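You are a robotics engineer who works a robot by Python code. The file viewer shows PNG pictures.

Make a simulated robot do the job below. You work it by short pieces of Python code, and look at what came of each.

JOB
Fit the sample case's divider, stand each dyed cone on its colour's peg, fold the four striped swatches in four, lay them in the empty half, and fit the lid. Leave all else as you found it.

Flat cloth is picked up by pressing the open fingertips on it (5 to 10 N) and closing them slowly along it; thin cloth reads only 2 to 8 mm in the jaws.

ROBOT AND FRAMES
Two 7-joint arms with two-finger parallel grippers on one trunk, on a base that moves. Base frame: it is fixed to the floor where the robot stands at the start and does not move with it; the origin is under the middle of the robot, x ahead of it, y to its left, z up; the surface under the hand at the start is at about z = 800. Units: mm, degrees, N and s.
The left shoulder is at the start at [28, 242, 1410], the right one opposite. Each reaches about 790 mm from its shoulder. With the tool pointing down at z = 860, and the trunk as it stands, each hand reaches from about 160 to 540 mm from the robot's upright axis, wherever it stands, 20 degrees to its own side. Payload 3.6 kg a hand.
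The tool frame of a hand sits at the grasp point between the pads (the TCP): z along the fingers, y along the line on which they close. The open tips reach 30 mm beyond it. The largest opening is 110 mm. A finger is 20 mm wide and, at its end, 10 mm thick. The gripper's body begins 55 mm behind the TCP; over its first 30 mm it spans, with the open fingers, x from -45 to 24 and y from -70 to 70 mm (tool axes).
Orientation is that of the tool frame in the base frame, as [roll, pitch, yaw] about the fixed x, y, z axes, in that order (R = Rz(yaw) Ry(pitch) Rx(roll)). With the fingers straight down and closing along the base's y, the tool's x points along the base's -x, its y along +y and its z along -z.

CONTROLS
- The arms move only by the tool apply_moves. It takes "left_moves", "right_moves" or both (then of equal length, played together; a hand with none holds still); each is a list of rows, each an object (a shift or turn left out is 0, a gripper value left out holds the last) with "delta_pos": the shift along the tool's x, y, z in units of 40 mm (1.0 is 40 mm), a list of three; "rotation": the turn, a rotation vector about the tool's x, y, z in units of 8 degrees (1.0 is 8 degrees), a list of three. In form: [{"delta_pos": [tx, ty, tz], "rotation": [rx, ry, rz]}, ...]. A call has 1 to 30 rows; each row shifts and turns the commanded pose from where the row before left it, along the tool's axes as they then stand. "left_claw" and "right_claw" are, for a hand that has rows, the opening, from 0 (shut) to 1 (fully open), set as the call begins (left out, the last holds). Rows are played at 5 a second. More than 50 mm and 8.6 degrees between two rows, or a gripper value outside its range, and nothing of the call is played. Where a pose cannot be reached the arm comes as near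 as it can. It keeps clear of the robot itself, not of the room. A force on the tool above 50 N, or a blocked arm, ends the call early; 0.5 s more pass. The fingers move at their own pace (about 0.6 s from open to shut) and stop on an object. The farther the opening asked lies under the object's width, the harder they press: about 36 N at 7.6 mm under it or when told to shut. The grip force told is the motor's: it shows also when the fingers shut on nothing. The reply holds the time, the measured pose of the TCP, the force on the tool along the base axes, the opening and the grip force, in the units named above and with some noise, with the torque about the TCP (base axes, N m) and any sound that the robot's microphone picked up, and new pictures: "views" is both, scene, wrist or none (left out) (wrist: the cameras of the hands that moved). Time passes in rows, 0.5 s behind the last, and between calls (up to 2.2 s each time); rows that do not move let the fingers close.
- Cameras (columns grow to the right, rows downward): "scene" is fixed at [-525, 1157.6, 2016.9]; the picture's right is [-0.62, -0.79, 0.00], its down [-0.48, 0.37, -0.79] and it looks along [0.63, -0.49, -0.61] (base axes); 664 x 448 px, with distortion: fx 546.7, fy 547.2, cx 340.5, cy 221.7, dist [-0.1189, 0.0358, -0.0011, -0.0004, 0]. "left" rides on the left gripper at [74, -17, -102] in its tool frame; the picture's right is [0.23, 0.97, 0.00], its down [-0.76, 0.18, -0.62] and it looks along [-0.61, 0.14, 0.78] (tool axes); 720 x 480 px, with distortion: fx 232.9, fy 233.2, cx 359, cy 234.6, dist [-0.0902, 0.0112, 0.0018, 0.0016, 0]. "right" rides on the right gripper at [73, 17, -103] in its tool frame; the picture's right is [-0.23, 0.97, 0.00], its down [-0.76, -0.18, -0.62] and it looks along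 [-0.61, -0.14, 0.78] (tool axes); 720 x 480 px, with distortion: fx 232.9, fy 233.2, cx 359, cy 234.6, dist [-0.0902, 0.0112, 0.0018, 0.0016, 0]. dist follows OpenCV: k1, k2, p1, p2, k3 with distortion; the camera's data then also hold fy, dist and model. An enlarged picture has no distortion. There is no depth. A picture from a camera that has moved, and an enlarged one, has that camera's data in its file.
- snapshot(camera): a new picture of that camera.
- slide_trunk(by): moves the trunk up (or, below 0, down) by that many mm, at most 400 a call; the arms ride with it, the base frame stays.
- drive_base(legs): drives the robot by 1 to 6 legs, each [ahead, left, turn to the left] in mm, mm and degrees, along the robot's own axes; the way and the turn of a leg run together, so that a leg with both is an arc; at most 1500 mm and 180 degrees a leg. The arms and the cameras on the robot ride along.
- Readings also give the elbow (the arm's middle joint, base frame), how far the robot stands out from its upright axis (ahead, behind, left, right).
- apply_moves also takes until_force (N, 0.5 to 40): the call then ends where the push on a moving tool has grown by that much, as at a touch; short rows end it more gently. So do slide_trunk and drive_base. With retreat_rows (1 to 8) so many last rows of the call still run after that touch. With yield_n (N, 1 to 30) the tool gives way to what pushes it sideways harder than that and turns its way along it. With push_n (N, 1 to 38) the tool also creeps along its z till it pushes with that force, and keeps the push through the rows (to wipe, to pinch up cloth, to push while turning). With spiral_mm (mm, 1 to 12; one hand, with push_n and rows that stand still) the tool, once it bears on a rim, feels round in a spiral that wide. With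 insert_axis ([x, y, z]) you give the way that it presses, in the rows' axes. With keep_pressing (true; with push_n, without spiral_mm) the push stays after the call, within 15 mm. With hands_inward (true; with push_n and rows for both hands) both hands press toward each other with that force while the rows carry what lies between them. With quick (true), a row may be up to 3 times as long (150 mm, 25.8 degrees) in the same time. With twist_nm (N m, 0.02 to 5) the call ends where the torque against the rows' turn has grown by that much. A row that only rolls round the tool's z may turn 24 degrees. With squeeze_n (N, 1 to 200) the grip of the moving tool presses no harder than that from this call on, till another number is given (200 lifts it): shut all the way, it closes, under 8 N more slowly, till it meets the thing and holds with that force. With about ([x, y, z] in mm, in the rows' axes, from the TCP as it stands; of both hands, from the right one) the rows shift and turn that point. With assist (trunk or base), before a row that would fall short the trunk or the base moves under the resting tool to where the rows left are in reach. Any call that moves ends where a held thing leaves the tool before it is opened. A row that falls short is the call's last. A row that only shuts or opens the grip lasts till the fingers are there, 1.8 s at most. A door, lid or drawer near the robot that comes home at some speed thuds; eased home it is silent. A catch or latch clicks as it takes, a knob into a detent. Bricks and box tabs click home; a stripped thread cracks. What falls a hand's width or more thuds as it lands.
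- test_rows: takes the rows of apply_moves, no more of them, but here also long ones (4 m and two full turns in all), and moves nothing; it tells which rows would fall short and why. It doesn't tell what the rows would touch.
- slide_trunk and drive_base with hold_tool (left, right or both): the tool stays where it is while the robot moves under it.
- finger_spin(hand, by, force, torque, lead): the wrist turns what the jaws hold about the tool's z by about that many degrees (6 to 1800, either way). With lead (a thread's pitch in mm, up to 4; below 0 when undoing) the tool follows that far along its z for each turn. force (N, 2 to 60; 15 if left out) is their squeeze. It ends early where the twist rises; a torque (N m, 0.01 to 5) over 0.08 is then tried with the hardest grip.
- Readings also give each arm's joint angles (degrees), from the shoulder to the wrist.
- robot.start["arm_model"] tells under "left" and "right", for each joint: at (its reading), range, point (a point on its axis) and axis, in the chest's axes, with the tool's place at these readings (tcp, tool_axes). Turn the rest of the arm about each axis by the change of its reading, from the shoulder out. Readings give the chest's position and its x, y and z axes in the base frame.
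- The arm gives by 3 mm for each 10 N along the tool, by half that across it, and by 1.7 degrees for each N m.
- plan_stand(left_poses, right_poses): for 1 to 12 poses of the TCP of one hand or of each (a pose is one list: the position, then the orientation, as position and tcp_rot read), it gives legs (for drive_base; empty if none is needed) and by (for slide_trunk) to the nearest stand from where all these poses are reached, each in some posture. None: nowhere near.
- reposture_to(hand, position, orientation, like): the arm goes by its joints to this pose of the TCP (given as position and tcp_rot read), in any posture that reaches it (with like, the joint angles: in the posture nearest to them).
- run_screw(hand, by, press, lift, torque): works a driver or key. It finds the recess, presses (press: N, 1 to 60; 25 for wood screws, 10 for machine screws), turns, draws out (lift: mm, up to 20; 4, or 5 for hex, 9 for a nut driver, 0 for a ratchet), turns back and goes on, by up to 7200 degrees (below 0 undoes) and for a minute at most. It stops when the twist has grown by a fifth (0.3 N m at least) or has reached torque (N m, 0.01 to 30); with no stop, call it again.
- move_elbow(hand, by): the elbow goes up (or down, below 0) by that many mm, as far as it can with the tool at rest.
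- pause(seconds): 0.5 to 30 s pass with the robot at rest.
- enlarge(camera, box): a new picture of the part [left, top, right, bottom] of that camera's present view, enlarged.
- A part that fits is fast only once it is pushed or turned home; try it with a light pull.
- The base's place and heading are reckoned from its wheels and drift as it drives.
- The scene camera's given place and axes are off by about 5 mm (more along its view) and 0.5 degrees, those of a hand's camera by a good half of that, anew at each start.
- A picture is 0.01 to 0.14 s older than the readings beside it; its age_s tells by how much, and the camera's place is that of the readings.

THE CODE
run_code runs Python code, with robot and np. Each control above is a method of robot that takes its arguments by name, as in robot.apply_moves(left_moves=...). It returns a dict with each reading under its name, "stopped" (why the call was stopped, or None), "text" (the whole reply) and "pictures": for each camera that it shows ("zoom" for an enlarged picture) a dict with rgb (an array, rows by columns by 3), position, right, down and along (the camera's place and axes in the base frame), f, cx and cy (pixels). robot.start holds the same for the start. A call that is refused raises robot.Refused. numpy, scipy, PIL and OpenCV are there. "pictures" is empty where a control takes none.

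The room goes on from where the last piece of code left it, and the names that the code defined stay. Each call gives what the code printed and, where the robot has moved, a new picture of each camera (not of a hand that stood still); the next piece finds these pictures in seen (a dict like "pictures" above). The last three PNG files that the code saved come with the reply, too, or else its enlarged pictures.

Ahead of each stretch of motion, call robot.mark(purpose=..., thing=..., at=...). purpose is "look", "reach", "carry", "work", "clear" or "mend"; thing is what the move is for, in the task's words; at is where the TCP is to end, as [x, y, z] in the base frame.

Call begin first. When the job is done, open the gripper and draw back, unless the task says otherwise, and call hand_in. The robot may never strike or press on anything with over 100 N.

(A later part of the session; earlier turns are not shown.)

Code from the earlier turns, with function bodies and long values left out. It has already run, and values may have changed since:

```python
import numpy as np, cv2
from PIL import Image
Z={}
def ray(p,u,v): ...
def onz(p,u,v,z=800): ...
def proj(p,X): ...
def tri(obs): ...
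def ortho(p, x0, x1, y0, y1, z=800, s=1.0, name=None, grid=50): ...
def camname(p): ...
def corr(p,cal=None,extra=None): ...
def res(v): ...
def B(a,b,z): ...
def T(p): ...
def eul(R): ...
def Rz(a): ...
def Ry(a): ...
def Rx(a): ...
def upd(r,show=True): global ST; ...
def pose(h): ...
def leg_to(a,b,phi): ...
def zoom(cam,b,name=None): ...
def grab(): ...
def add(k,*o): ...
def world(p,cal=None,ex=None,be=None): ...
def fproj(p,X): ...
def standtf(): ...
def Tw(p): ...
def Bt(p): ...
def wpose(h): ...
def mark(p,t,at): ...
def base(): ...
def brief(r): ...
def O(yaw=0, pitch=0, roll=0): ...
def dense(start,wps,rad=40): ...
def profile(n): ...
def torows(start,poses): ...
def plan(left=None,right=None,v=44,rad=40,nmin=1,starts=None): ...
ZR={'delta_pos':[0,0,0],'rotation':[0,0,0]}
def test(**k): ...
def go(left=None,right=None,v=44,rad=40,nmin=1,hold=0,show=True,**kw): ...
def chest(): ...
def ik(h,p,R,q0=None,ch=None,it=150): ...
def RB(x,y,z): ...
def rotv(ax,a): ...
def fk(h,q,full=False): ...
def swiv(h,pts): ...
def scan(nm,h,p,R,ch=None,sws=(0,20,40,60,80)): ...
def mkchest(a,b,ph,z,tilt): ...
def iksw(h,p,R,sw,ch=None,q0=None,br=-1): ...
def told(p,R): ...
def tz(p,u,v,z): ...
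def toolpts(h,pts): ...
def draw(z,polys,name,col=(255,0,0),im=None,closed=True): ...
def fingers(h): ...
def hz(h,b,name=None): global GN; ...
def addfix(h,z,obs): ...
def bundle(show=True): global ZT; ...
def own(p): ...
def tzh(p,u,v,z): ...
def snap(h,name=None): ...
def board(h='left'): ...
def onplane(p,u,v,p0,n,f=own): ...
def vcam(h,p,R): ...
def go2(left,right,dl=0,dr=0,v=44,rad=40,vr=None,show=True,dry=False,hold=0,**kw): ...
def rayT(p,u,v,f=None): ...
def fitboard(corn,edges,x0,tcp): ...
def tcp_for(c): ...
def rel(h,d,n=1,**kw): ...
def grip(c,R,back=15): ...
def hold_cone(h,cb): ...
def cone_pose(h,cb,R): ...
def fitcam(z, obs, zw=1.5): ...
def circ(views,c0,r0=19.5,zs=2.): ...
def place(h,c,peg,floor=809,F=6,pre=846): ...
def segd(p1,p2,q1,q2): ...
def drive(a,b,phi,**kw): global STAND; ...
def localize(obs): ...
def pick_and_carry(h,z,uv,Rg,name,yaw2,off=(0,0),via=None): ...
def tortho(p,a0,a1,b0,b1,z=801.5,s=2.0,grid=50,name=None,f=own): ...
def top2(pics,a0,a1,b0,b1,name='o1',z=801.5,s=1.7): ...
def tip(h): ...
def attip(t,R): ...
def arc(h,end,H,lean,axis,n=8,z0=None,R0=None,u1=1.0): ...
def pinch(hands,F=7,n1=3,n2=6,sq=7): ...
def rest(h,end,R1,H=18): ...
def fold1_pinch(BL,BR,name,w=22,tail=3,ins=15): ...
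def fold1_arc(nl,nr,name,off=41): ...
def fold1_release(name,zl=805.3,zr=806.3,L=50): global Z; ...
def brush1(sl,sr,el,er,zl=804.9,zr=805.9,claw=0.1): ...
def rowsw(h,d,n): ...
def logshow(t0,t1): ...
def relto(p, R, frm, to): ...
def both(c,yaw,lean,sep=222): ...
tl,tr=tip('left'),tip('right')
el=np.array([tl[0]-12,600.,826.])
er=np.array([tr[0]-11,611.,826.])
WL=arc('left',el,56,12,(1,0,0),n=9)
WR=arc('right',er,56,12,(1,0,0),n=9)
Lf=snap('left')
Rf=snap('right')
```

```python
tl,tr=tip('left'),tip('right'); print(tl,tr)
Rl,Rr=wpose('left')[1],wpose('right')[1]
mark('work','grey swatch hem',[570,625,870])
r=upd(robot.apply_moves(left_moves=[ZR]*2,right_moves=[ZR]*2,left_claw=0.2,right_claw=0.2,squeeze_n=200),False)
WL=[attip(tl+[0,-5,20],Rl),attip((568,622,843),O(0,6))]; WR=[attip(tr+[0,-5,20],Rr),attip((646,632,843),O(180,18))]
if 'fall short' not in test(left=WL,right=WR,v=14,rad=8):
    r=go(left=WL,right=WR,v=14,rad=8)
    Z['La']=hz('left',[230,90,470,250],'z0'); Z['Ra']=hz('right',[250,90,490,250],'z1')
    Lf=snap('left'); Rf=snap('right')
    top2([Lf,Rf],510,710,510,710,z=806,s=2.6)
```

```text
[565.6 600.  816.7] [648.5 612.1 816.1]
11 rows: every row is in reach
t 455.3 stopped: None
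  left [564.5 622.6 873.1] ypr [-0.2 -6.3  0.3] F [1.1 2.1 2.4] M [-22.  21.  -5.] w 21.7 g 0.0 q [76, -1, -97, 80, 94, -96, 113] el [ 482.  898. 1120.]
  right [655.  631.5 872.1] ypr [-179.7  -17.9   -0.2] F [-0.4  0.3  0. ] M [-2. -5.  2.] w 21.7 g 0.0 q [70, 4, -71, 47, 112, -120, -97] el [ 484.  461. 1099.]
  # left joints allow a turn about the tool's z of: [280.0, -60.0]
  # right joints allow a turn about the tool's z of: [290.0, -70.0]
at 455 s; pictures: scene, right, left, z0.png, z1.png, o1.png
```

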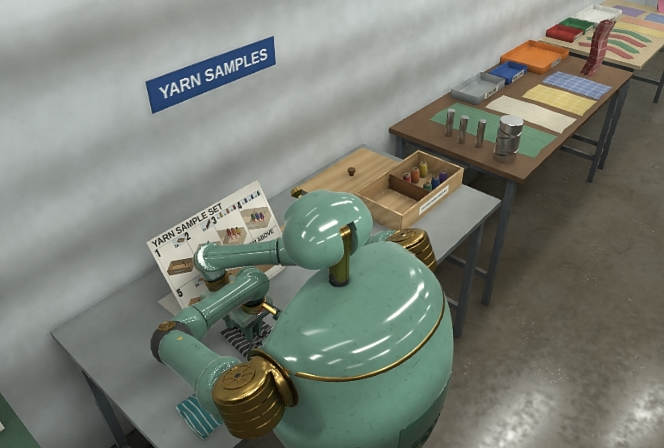

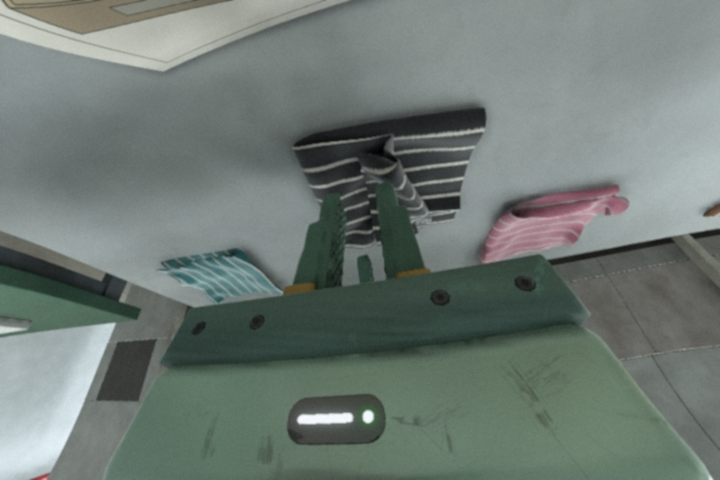

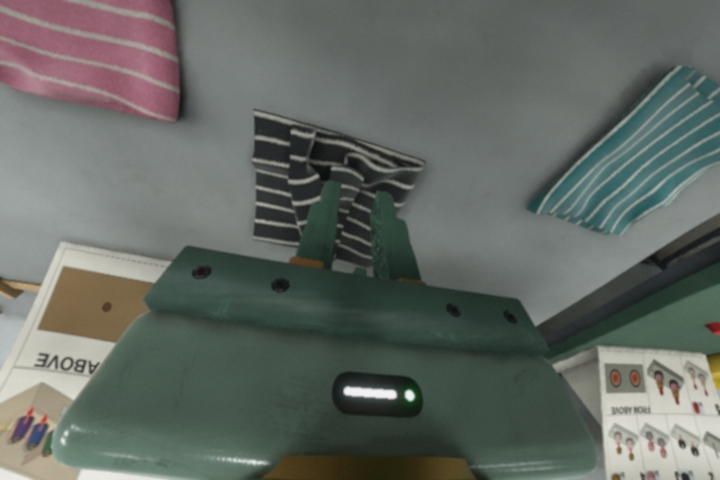

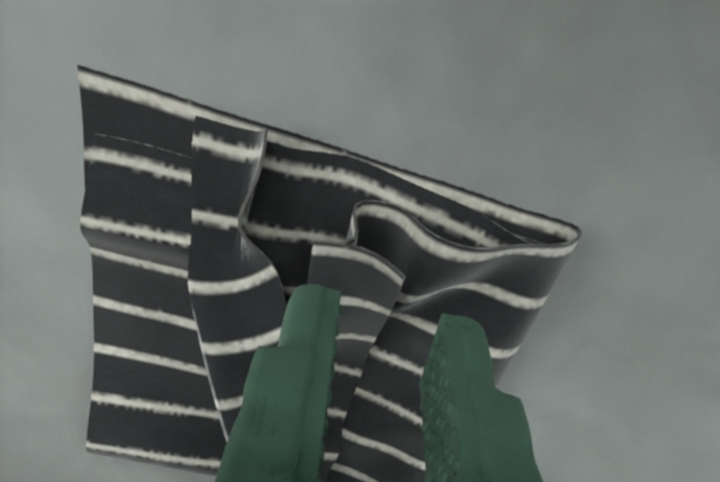

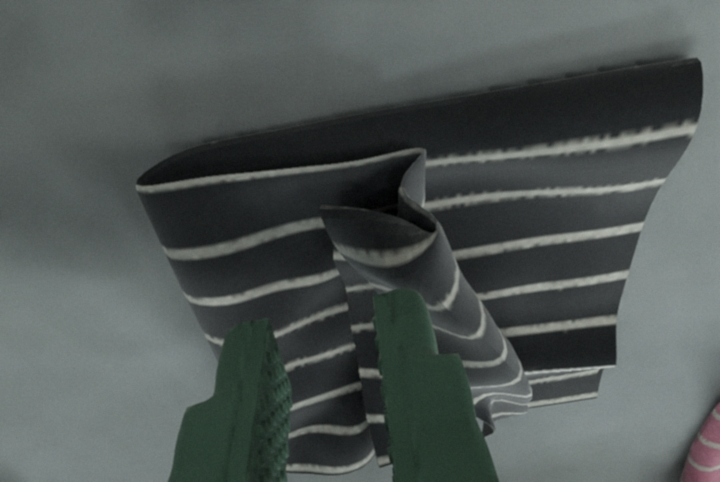

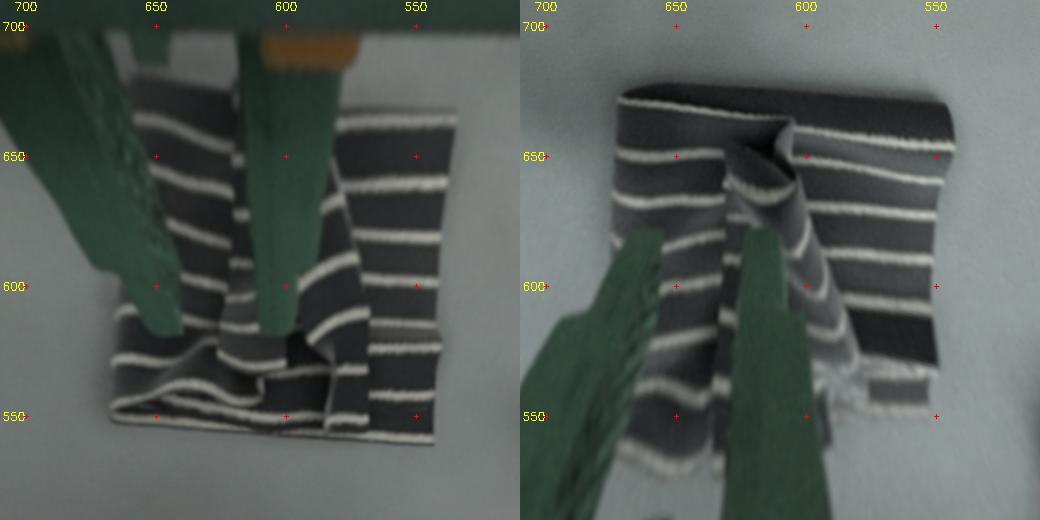

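```python
RL2=O(0,5,-1.2); RR2=O(180,21,1.2)
WL=[attip((570,641,830),RL2),attip((571,642,808),RL2)]; WR=[attip((646,649,832),RR2),attip((645,650,811.5),RR2)]
if 'fall short' not in test(left=WL,right=WR,v=12,rad=6):
    mark('work','grey swatch hem',WL[-1][0])
    r=go(left=WL,right=WR,v=12,rad=6,left_claw=0.0,right_claw=0.0,show=True)
    r=upd(robot.apply_moves(left_moves=[ZR]*7,right_moves=[ZR]*7,push_n=5.5))
    print(tip('left'),tip('right'))
    Z['La']=hz('left',[230,110,470,270],'z0'); Z['Ra']=hz('right',[270,110,510,270],'z1')
```

```text
5 rows: every row is in reach
t 457.3 stopped: None
  left [567.9 641.6 838.1] ypr [-0.  -4.7 -1.4] F [1.  2.3 2.6] M [-25.  20.  -6.] w 0.0 g 28.0 q [72, 2, -97, 79, 90, -90, 107] el [ 475.  916. 1098.]
  right [655.6 650.5 839.1] ypr [179.7 -20.9   1.3] F [0.1 0.4 0. ] M [-5.  1.  4.] w 0.0 g 28.0 q [73, -11, -79, 18, 114, -111, -114] el [ 476.  538. 1113.]
  # left joints allow a turn about the tool's z of: [280.0, -60.0]
  # right joints allow a turn about the tool's z of: [0.0, -10.0]
t 459.0 stopped: None
  left [568.7 642.1 835.4] ypr [-0.  -4.7 -1.4] F [1.  2.3 4.5] M [-22.  22.  -5.] w 0.0 g 27.9 q [72, 2, -97, 78, 90, -90, 107] el [ 474.  916. 1097.]
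  right [654.6 651.2 836.8] ypr [179.7 -20.7   1.3] F [ 0.4 -0.2  4.7] M [-1. -4.  2.] w 0.0 g 27.6 q [72, -11, -79, 18, 114, -111, -114] el [ 476.  539. 1112.]
  # left joints allow a turn about the tool's z of: [270.0, -60.0]
  # right joints allow a turn about the tool's z of: [0.0, -50.0]
[571.2 641.4 805.5] [644.  650.6 808.7]
at 459 s; pictures: scene, right, left, z0.png, z1.png
```

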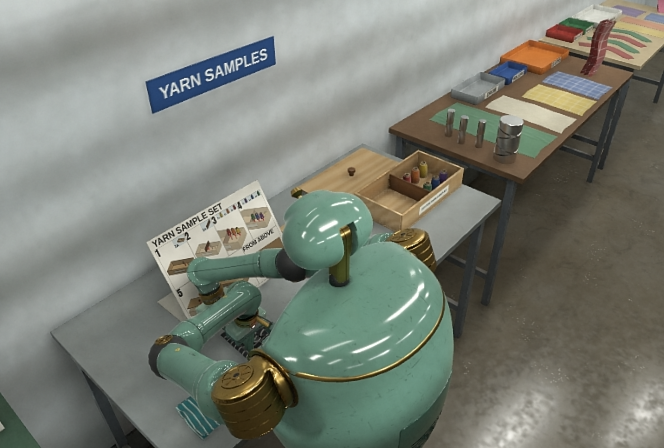

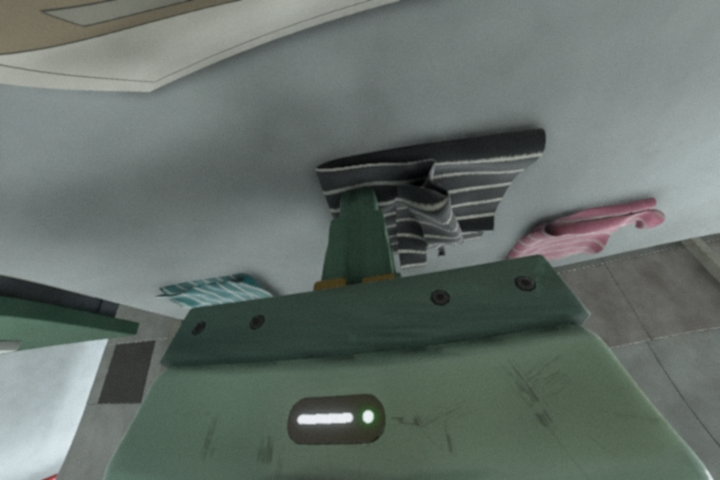

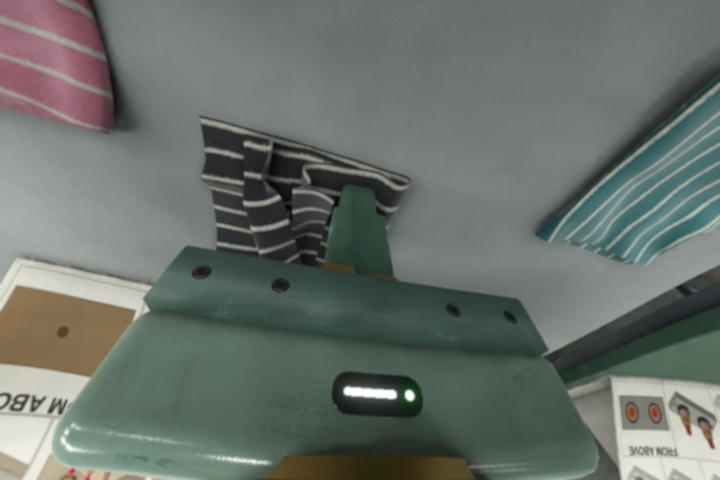

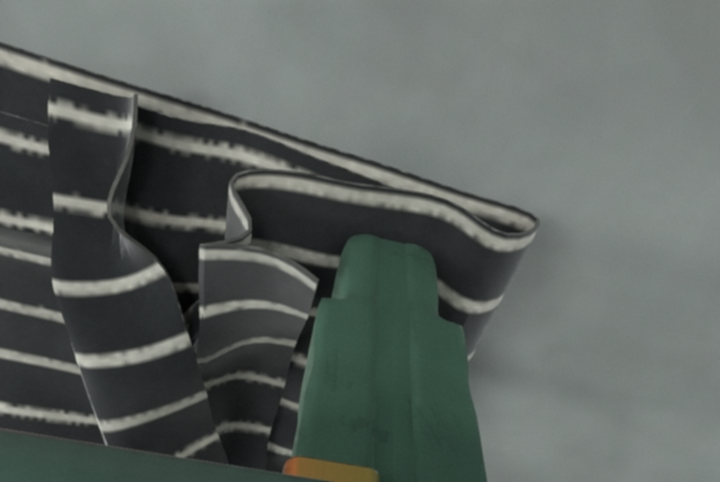

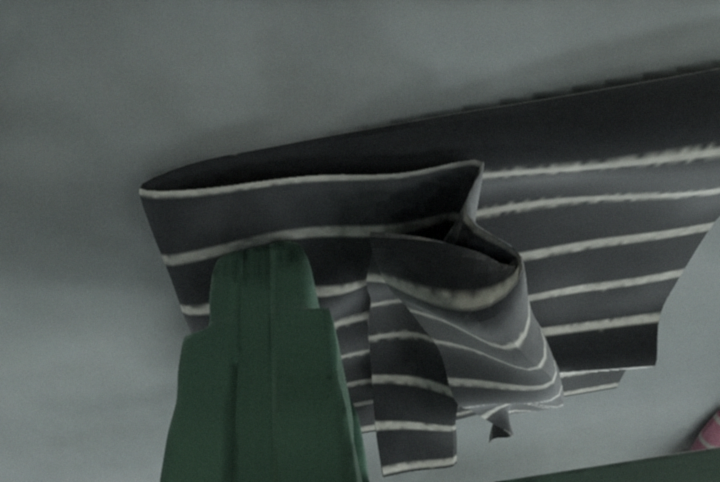

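```python
Lm=rowsw('left',[0,-34,-0.7],1)+rowsw('left',[0,-19,0],1)+[ZR]*2; Rm=rowsw('right',[0,-34,0],1)+rowsw('right',[0,-19,0],1)+[ZR]*2
r=upd(robot.apply_moves(left_moves=Lm,right_moves=Rm,left_claw=106/110,right_claw=106/110))
Z['La']=hz('left',[230,110,470,270],'z0'); Z['Ra']=hz('right',[250,110,490,270],'z1')
Lf=snap('left'); Rf=snap('right')
top2([Lf,Rf],510,710,500,700,z=805,s=2.6)
```

```text
t 460.2 stopped: None
  left [568.3 588.1 836.1] ypr [ 0.2 -4.7 -1. ] F [0.8 1.9 6.5] M [ 0. 25. -3.] w 106.2 g 0.0 q [71, -9, -96, 66, 90, -91, 105] el [ 465.  858. 1096.]
  right [655.1 597.6 837.3] ypr [-179.9  -21.     0.8] F [-1.4 -0.6  6.8] M [38. -6.  6.] w 106.4 g 0.0 q [70, 4, -78, 38, 115, -115, -108] el [ 483.  461. 1097.]
  # left joints allow a turn about the tool's z of: [270.0, -60.0]
  # right joints allow a turn about the tool's z of: [290.0, -60.0]
at 460 s; pictures: scene, right, left, z0.png, z1.png, o1.png
```

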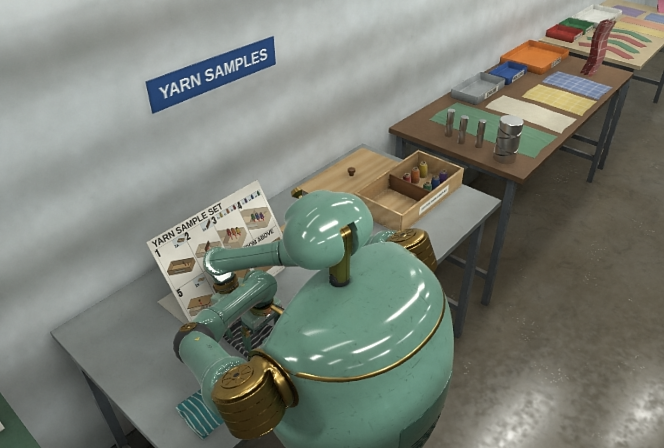

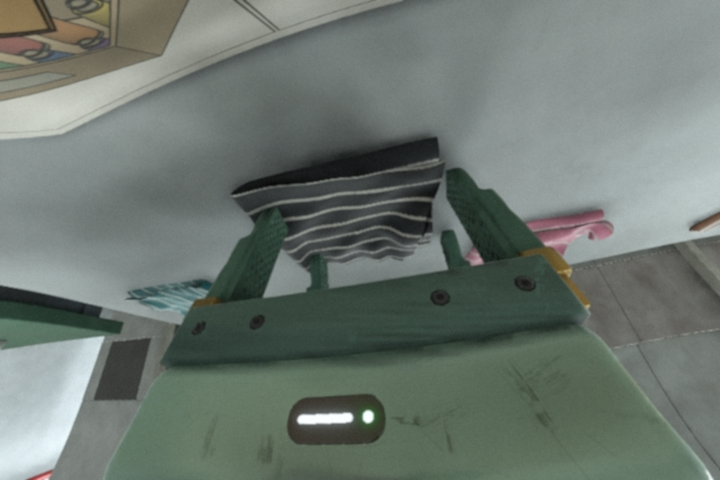

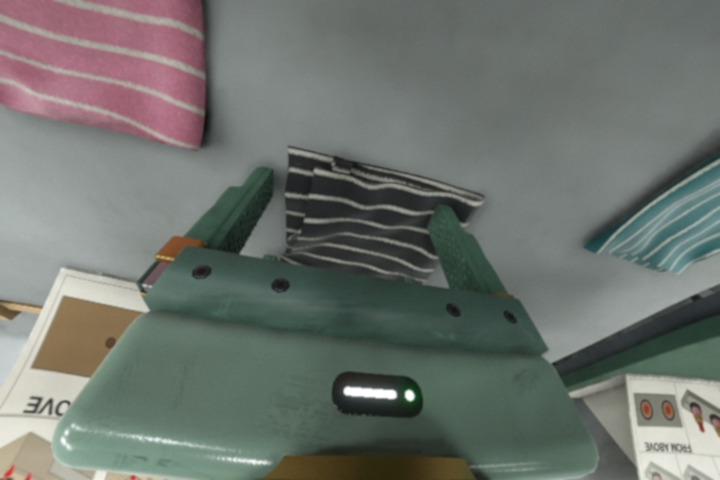

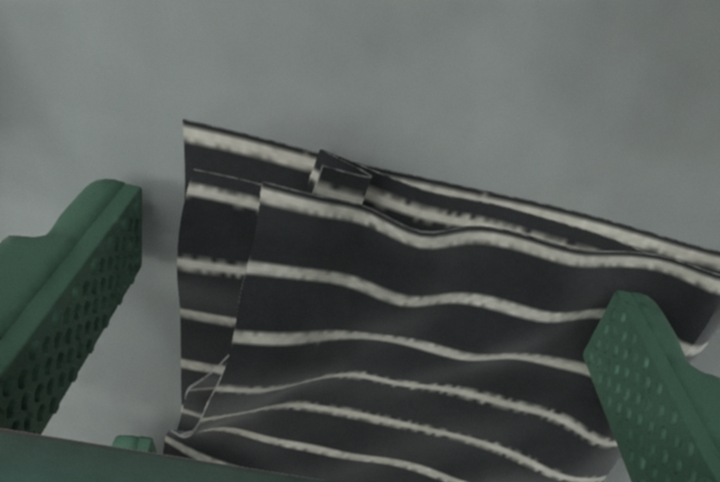

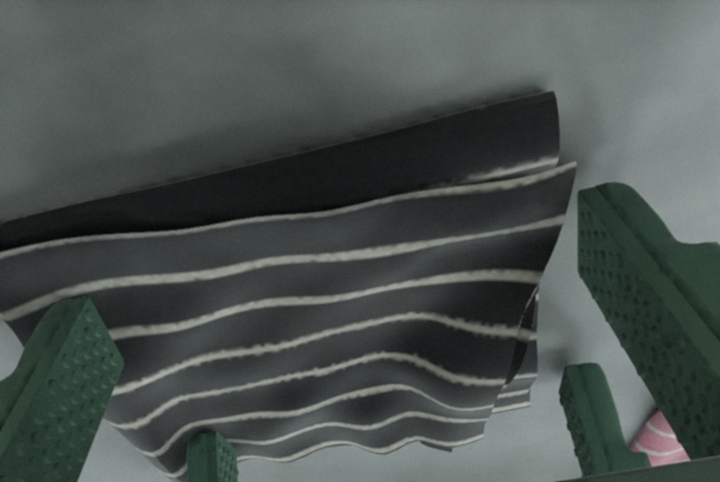

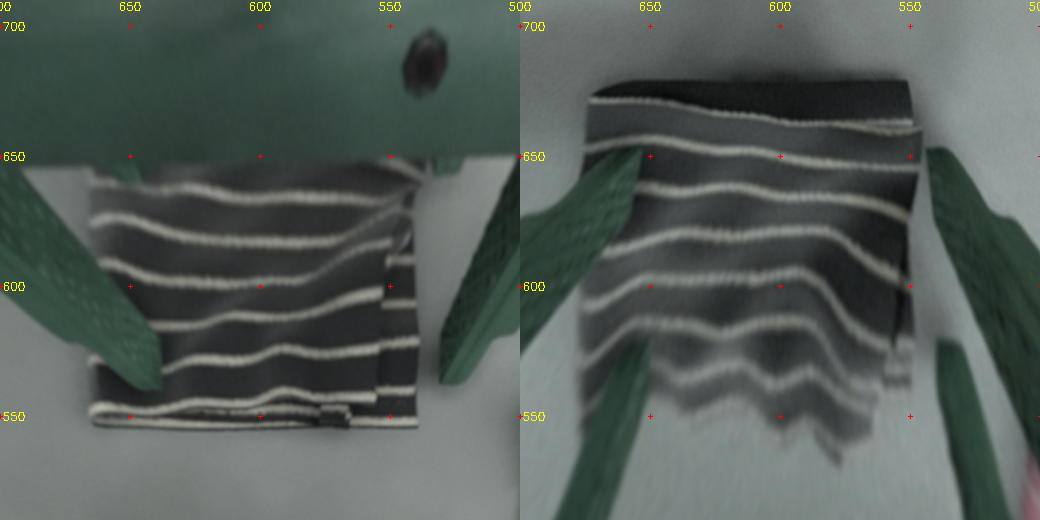

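```python
tl,tr=tip('left'),tip('right')
WL=[attip(tl+[0,0,20],RL2),attip((540,680,870),O(0,4)),attip((512,830,860),O(-4,0)),attip((510,858,838),O(-5,0))]
WR=[attip(tr+[0,0,20],RR2),attip((640,590,870),O(150,10)),attip((615,606,865),O(105,2)),attip((611,610,845),O(90,0))]
if go2(WL,WR,dr=1,dry=True,v=36,vr=36,rad=20):
    mark('reach','grey and teal swatches',WR[-1][0])
    r=go2(WL,WR,dr=1,v=36,vr=36,rad=20)
    Lf=snap('left'); Rf=snap('right')
    im=np.concatenate([tortho(Lf,360,700,740,960,805,2.0),tortho(Rf,360,700,500,720,805,2.0)],1); Image.fromarray(im).save('o1.png')
    Z['Ra']=hz('right',[240,90,480,270],'z1')
```

```text
18 every row is in reach
t 464.3 stopped: None
  left [510.9 859.7 864.1] ypr [-5.  -0.2 -0.4] F [1.1 1.9 2.5] M [-18.  18.  -2.] w 106.2 g 0.1 q [74, 43, -98, 115, 92, -92, 98] el [ 415. 1124. 1130.]
  right [610.5 610.8 872.3] ypr [89.7  0.6 -0.2] F [-0.4  0.1  0.4] M [-1. -5. -1.] w 106.6 g 0.0 q [75, 22, -91, 88, 100, -97, 8] el [ 481.  360. 1121.]
  # left joints allow a turn about the tool's z of: [270.0, -70.0]
  # right joints allow a turn about the tool's z of: [170.0, -180.0]
at 464 s; pictures: scene, right, left, o1.png, z1.png
```

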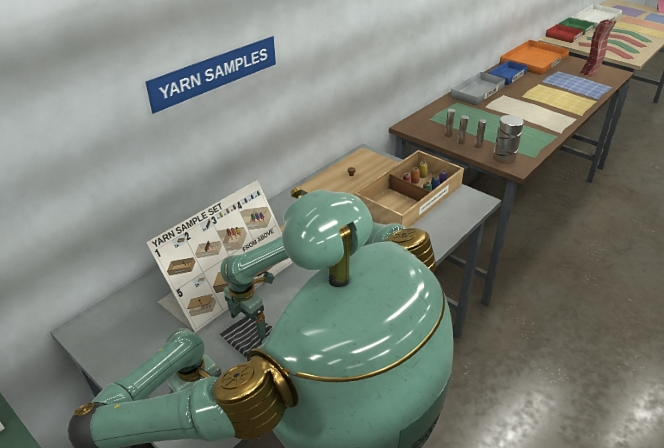

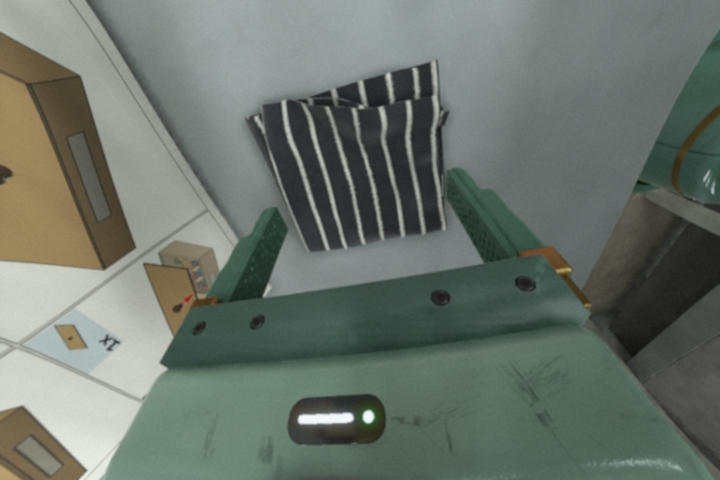

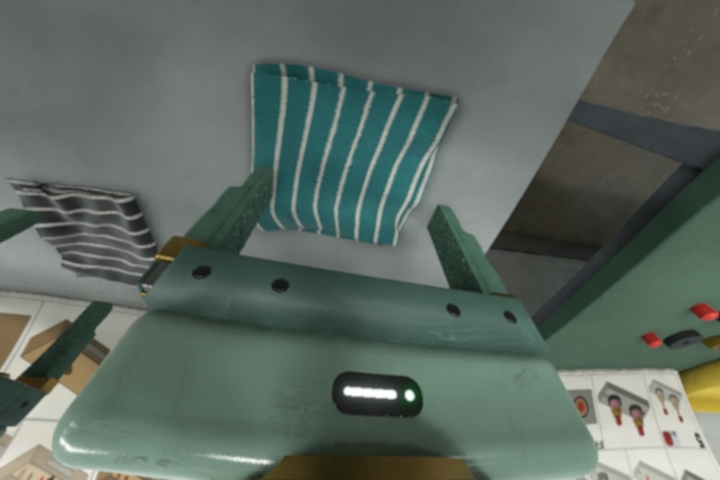

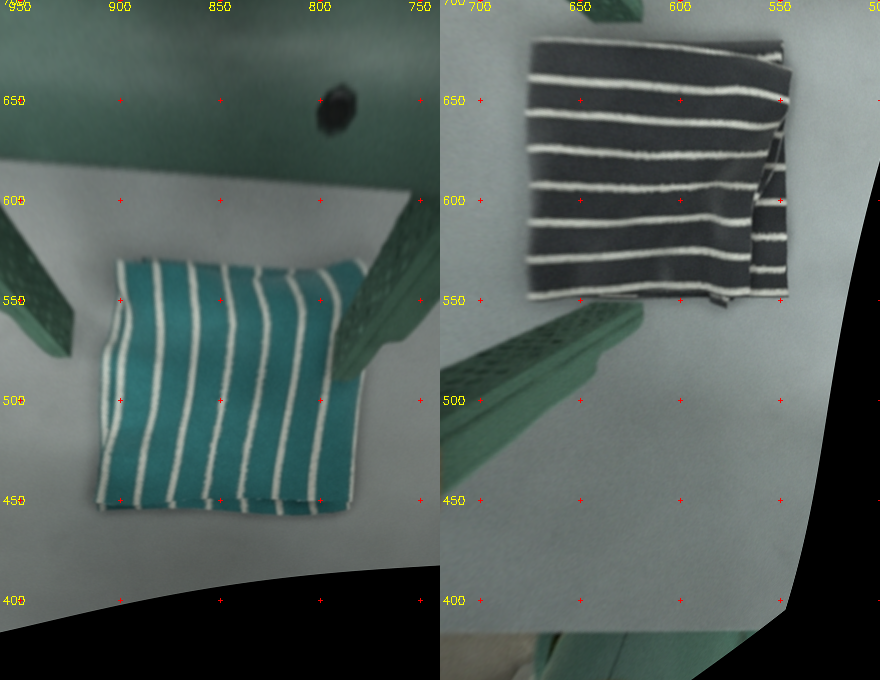

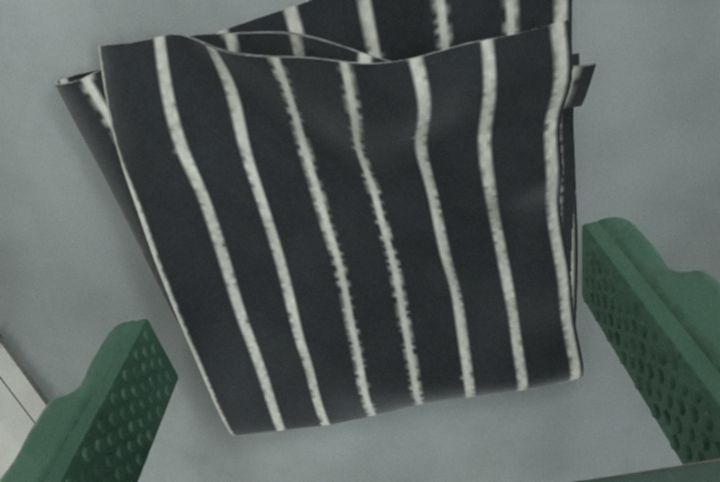

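```python
gl=np.array([506.,850,808]); gr=np.array([615.,612,809])
DL=[attip(gl,O(-3.5))]; DR=[attip(gr,O(90))]
def slidepath(g,e,y0,y1,z,n=6):
    W=[]
    for k in range(1,n+1):
        u=k/n; s=u**1.5; t=np.array(g,float)+(np.array(e,float)-g)*s; t[2]=z
        W.append(attip(t,O(y0+(y1-y0)*min(1,u*1.2))))
    return W
SL=slidepath(gl,[430,850,808],-3.5,-90,808); SR=slidepath(gr,[419,622,809],90,180,809)
if 'fall short' not in test(left=DL+SL,right=DR+SR,v=24,rad=5):
    mark('reach','grey and teal swatches',DR[-1][0])
    r=go(left=DL,right=DR,v=10,left_claw=50/110,right_claw=66/110,squeeze_n=200,show=False)
    r=upd(robot.apply_moves(left_moves=[ZR]*6,right_moves=[ZR]*6,push_n=5.5))
    print(tip('left'),tip('right'))
```

```text
26 rows: every row is in reach
t 467.2 stopped: None
  left [505.4 849.6 834.9] ypr [-3.6  0.1  0.1] F [1.1 1.7 2.6] M [-17.  18.  -1.] w 50.4 g 0.1 q [70, 40, -99, 112, 88, -90, 100] el [ 418. 1111. 1112.]
  right [615.2 611.8 834.6] ypr [90.2  0.   0.2] F [-1.4  0.   5.7] M [-5. -1.  0.] w 65.5 g 0.1 q [71, 20, -91, 82, 95, -92, 2] el [ 474.  371. 1099.]
  # left joints allow a turn about the tool's z of: [270.0, -70.0]
  # right joints allow a turn about the tool's z of: [170.0, -170.0]
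[505.4 849.6 804.9] [615.1 611.8 804.6]
at 467 s; pictures: scene, right, left
```

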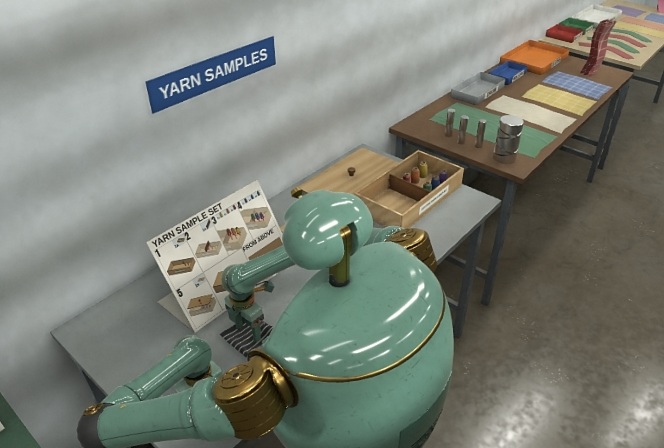

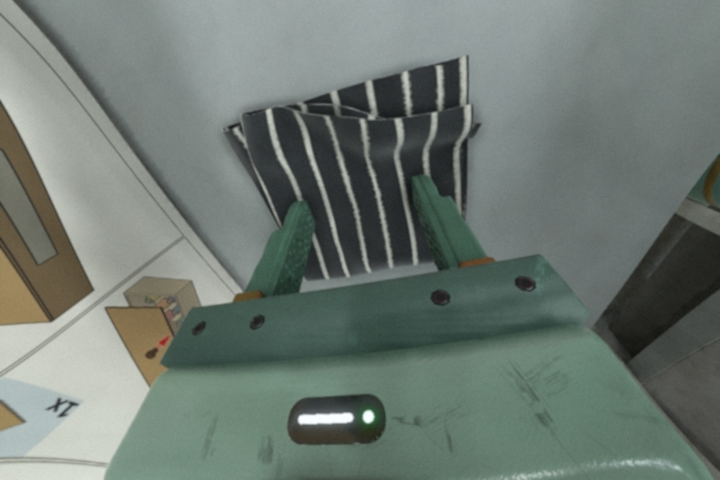

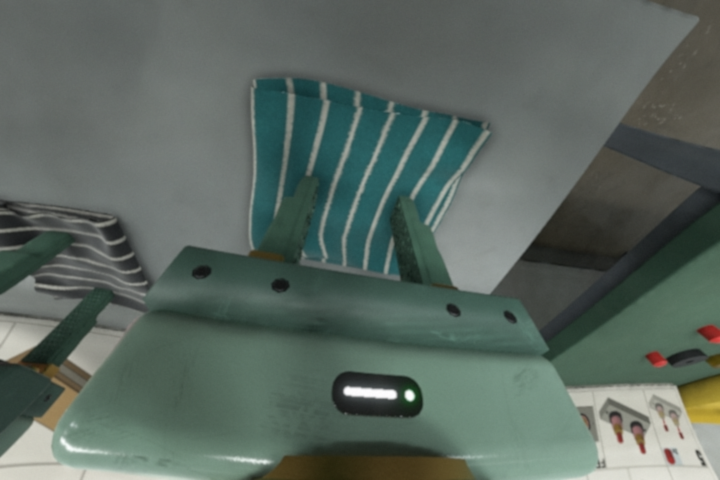

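```python
r=upd(robot.apply_moves(left_moves=[ZR]*3,push_n=7),False); print(r['left_ft_force'],tip('left'))
zl,zr=tip('left')[2],tip('right')[2]
SL=slidepath(gl,[430,850,808],-3.5,-90,zl); SR=slidepath(gr,[419,622,809],90,180,zr)
if r['left_ft_force'][2]>4.5:
    mark('carry','grey and teal swatches',SR[-1][0])
    r=go(left=SL[:2],right=SR[:2],v=22,rad=5,push_n=6.5)
```

```text
[0.6, 2.2, 5.4] [505.5 849.7 804. ]
t 470.7 stopped: None
  left [491.3 849.4 833.7] ypr [-38.1   0.    0.2] F [1.3 0.8 7.7] M [-3. 12.  4.] w 50.4 g 0.2 q [70, 40, -100, 115, 86, -90, 68] el [ 415. 1114. 1112.]
  right [577.1 613.7 834.5] ypr [125.9   0.2  -0.1] F [0.9 0.7 5.2] M [-6.  0.  0.] w 65.5 g 0.2 q [70, 23, -92, 92, 93, -94, -25] el [ 467.  356. 1094.]
  # left joints allow a turn about the tool's z of: [240.0, -100.0]
  # right joints allow a turn about the tool's z of: [200.0, -140.0]
at 471 s; pictures: scene, right, left
```

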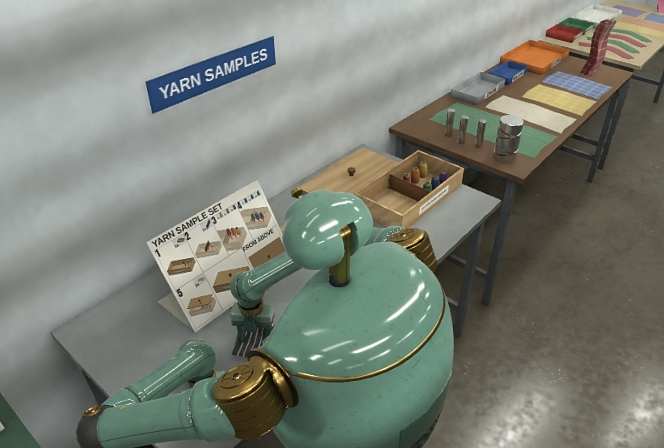

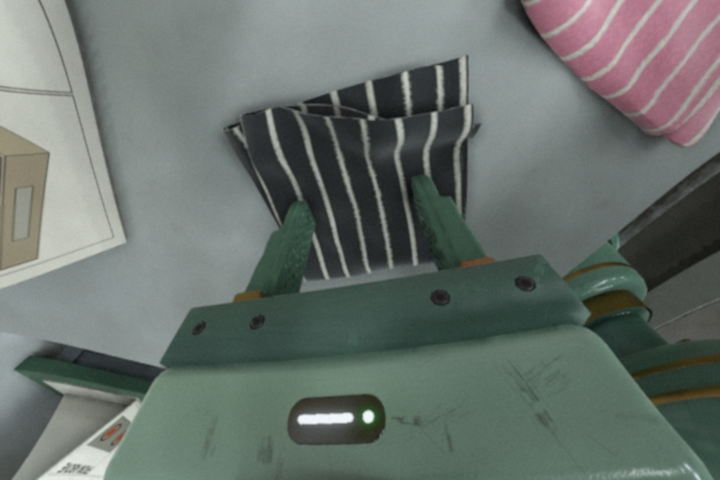

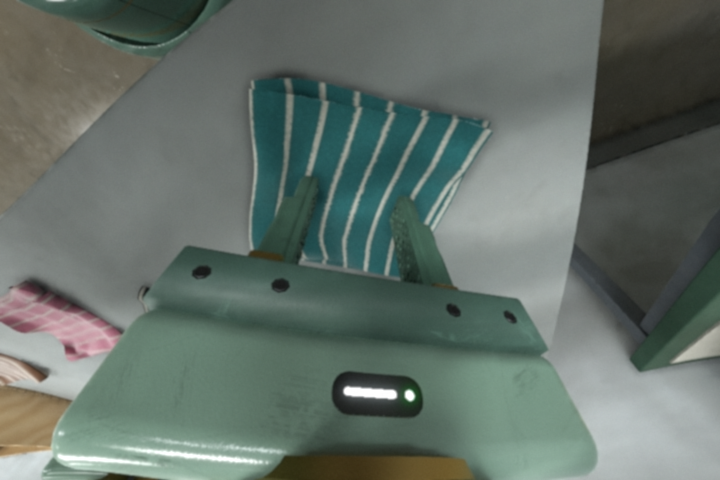

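```python
zl,zr=tip('left')[2],tip('right')[2]
SL=slidepath(gl,[430,850,808],-3.5,-90,zl); SR=slidepath(gr,[419,622,809],90,180,zr)
r=go(left=SL[2:],right=SR[2:],v=22,rad=5,push_n=5.5)
Lf=snap('left'); Rf=snap('right')
im=np.concatenate([tortho(Lf,330,520,760,940,803,3.0),tortho(Rf,330,520,530,710,803,3.0)],1); Image.fromarray(im).save('o1.png')
```

```text
t 474.7 stopped: None
  left [431.4 850.  833.5] ypr [-89.7  -0.2   0.4] F [ 2.3 -0.7  6.1] M [17.  7.  3.] w 50.4 g 0.1 q [69, 43, -105, 126, 80, -91, 27] el [ 402. 1126. 1108.]
  right [419.2 621.6 834. ] ypr [179.9   0.3  -0. ] F [ 1.3 -0.1  6.6] M [-14.  -7.   1.] w 65.5 g 0.1 q [66, 26, -102, 121, 84, -100, -48] el [ 449.  338. 1075.]
  # left joints allow a turn about the tool's z of: [200.0, -150.0]
  # right joints allow a turn about the tool's z of: [220.0, -120.0]
at 475 s; pictures: scene, right, left, o1.png
```

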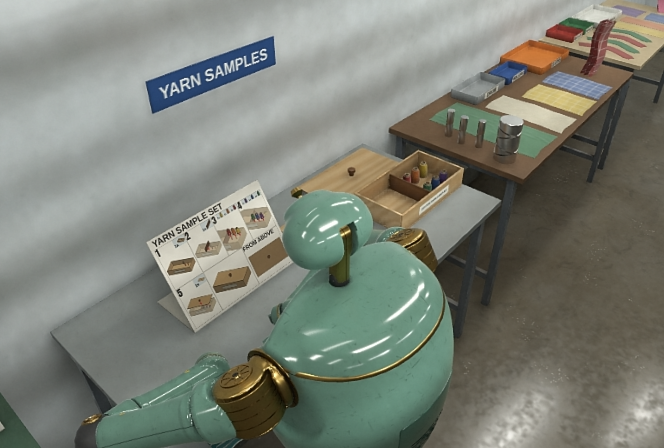

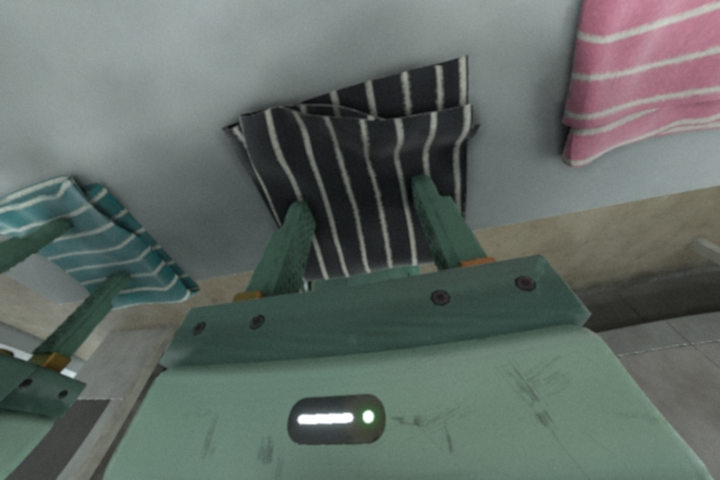

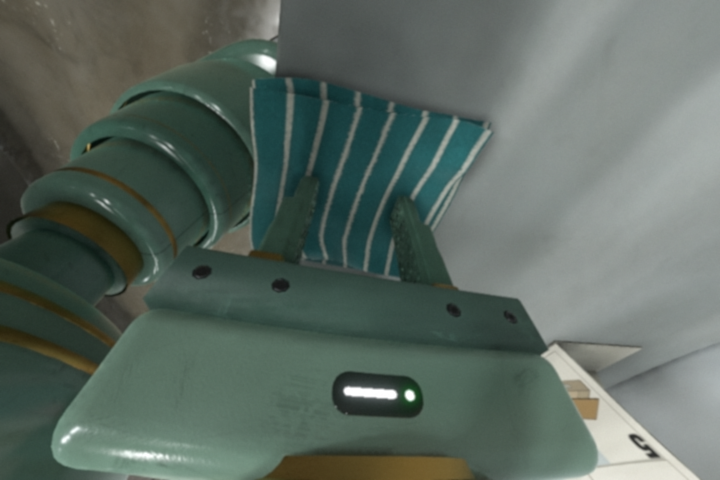

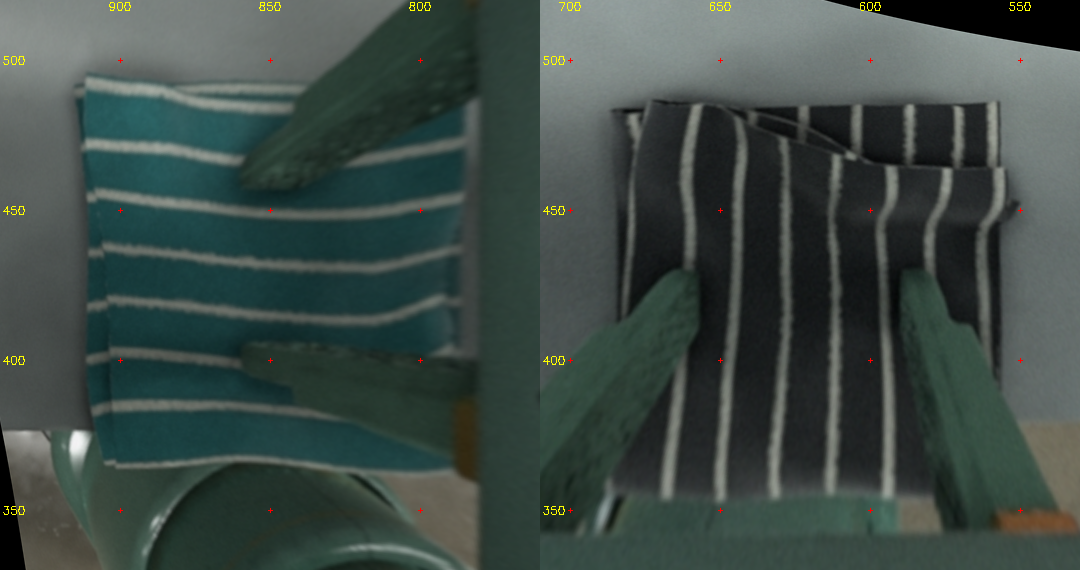

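```python
Lm=rowsw('left',[-11,0,0],2); Rm=rowsw('right',[-1,0,0],2)
r=upd(robot.apply_moves(left_moves=Lm,right_moves=Rm),False)
mark('clear','grey and teal swatches',tip('left')+[0,0,80])
r=upd(robot.apply_moves(left_moves=rowsw('left',[0,0,50],2),right_moves=rowsw('right',[0,0,50],2)))
Lf=snap('left'); Rf=snap('right')
im=np.concatenate([tortho(Lf,330,520,760,940,803,3.0),tortho(Rf,330,520,530,710,803,3.0)],1); Image.fromarray(im).save('o1.png')
(a,b),hp=base(); cur=(a,b,hp); S4=(-170.,735.,0.)
GL=O(-90,0,66); GR=O(90,0,-66)
def edgepath(bl,br):
    WL=[attip((250,bl+15,860),O(-90,0,30)),attip((325,bl,826),GL)]; WR=[attip((250,br-5,860),O(125,0,-28)),attip((325,br,826),GR)]
    return WL,WR
WL,WR=edgepath(848,621)
TL=[relto(*w,S4,cur) for w in WL+[attip((373,848,804),GL)]]; TR=[relto(*w,S4,cur) for w in WR+[attip((376,621,804),GR)]]
test(left=TL,right=TR,v=40,rad=30)
```

```text
t 476.3 stopped: None
  left [419.4 850.9 882. ] ypr [-89.6  -0.1   0.2] F [ 0.7 -0.8  0.1] M [17. 12.  2.] w 50.4 g 0.1 q [75, 45, -104, 134, 87, -97, 33] el [ 408. 1134. 1133.]
  right [417.8 621.4 882.4] ypr [-179.7   -0.1    0.1] F [-0.5  0.4  0. ] M [-5. -5.  0.] w 65.5 g 0.1 q [73, 26, -101, 127, 93, -104, -43] el [ 466.  338. 1106.]
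  # left joints allow a turn about the tool's z of: [200.0, -140.0]
  # right joints allow a turn about the tool's z of: [210.0, -130.0]
19 rows: every row is in reach
at 476 s; pictures: scene, right, left, o1.png
```

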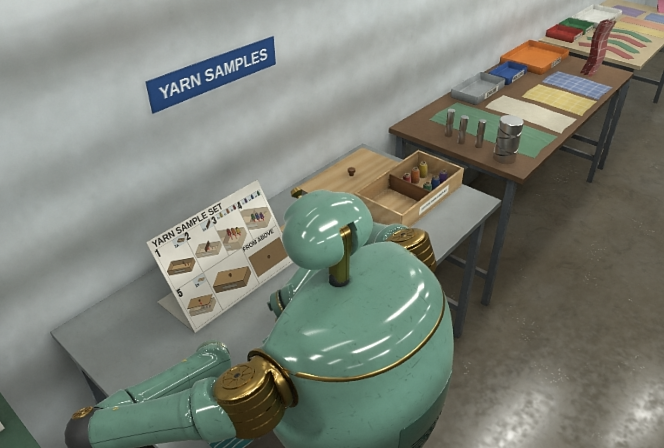

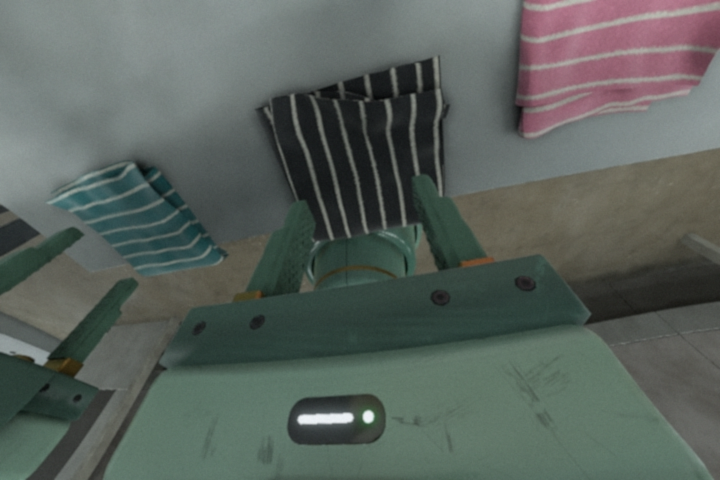

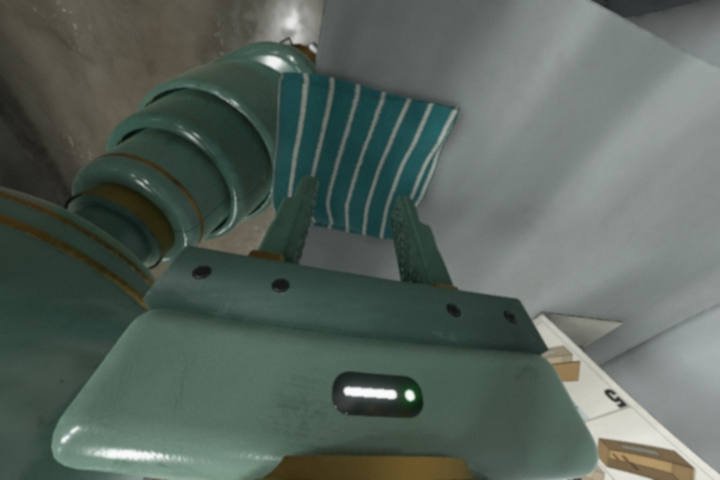

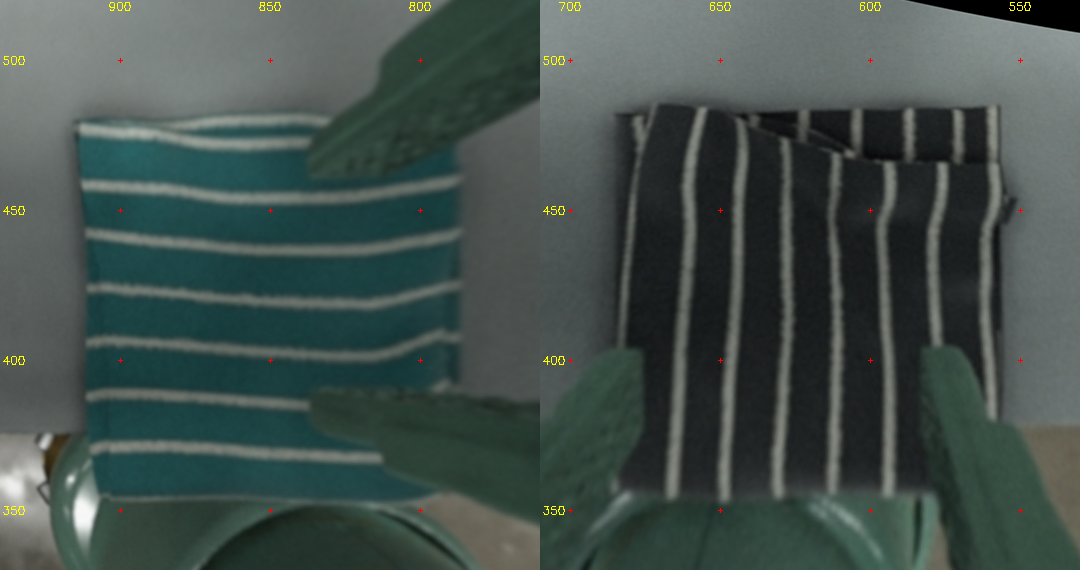

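```python
mark('reach','grey and teal swatches',(298,621,838))
r=drive(*S4)
WL,WR=edgepath(848,621)
if 'fall short' not in test(left=WL,right=WR,v=40,rad=30):
    r=go(left=WL,right=WR,v=40,rad=30,left_claw=50/110,right_claw=50/110)
    Lf=snap('left'); Rf=snap('right')
    im=np.concatenate([tortho(Lf,330,520,760,940,800,3.0),tortho(Rf,330,520,530,710,800,3.0)],1); Image.fromarray(im).save('o1.png')
```

```text
t 478.2 stopped: None
  left [116.2 896.3 882.1] ypr [-90.9  -0.1   0.3] F [ 0.3 -0.6  0.3] M [16.  7.  4.] w 50.4 g 0.1 q [75, 45, -104, 134, 87, -97, 33] el [ 113. 1180. 1133.]
  right [109.6 667.4 882.4] ypr [179.1   0.    0.1] F [-0.9  0.3  0.3] M [ -3. -10.   0.] w 65.5 g 0.0 q [73, 26, -101, 127, 93, -104, -43] el [ 154.  383. 1106.]
base (array([-170. ,  742.7]), np.float64(-0.21))
18 rows: every row is in reach
t 482.3 stopped: None
  left [299.4 847.3 837.5] ypr [-89.8   0.1  65.6] F [ 1.2  1.1 -0.4] M [ 9.  6. -9.] w 50.4 g 0.0 q [60, 28, -112, 105, 10, -100, 54] el [ 119. 1102. 1052.]
  right [299.7 620.9 837.2] ypr [ 90.    0.  -65.8] F [-0.5 -0.1  0. ] M [-2. -3. -3.] w 50.5 g 0.0 q [33, 31, -78, 105, -10, -83, 24] el [ 22. 358. 981.]
  # left joints allow a turn about the tool's z of: [260.0, -210.0]
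  # right joints allow a turn about the tool's z of: [200.0, -260.0]
at 482 s; pictures: scene, right, left, o1.png
```

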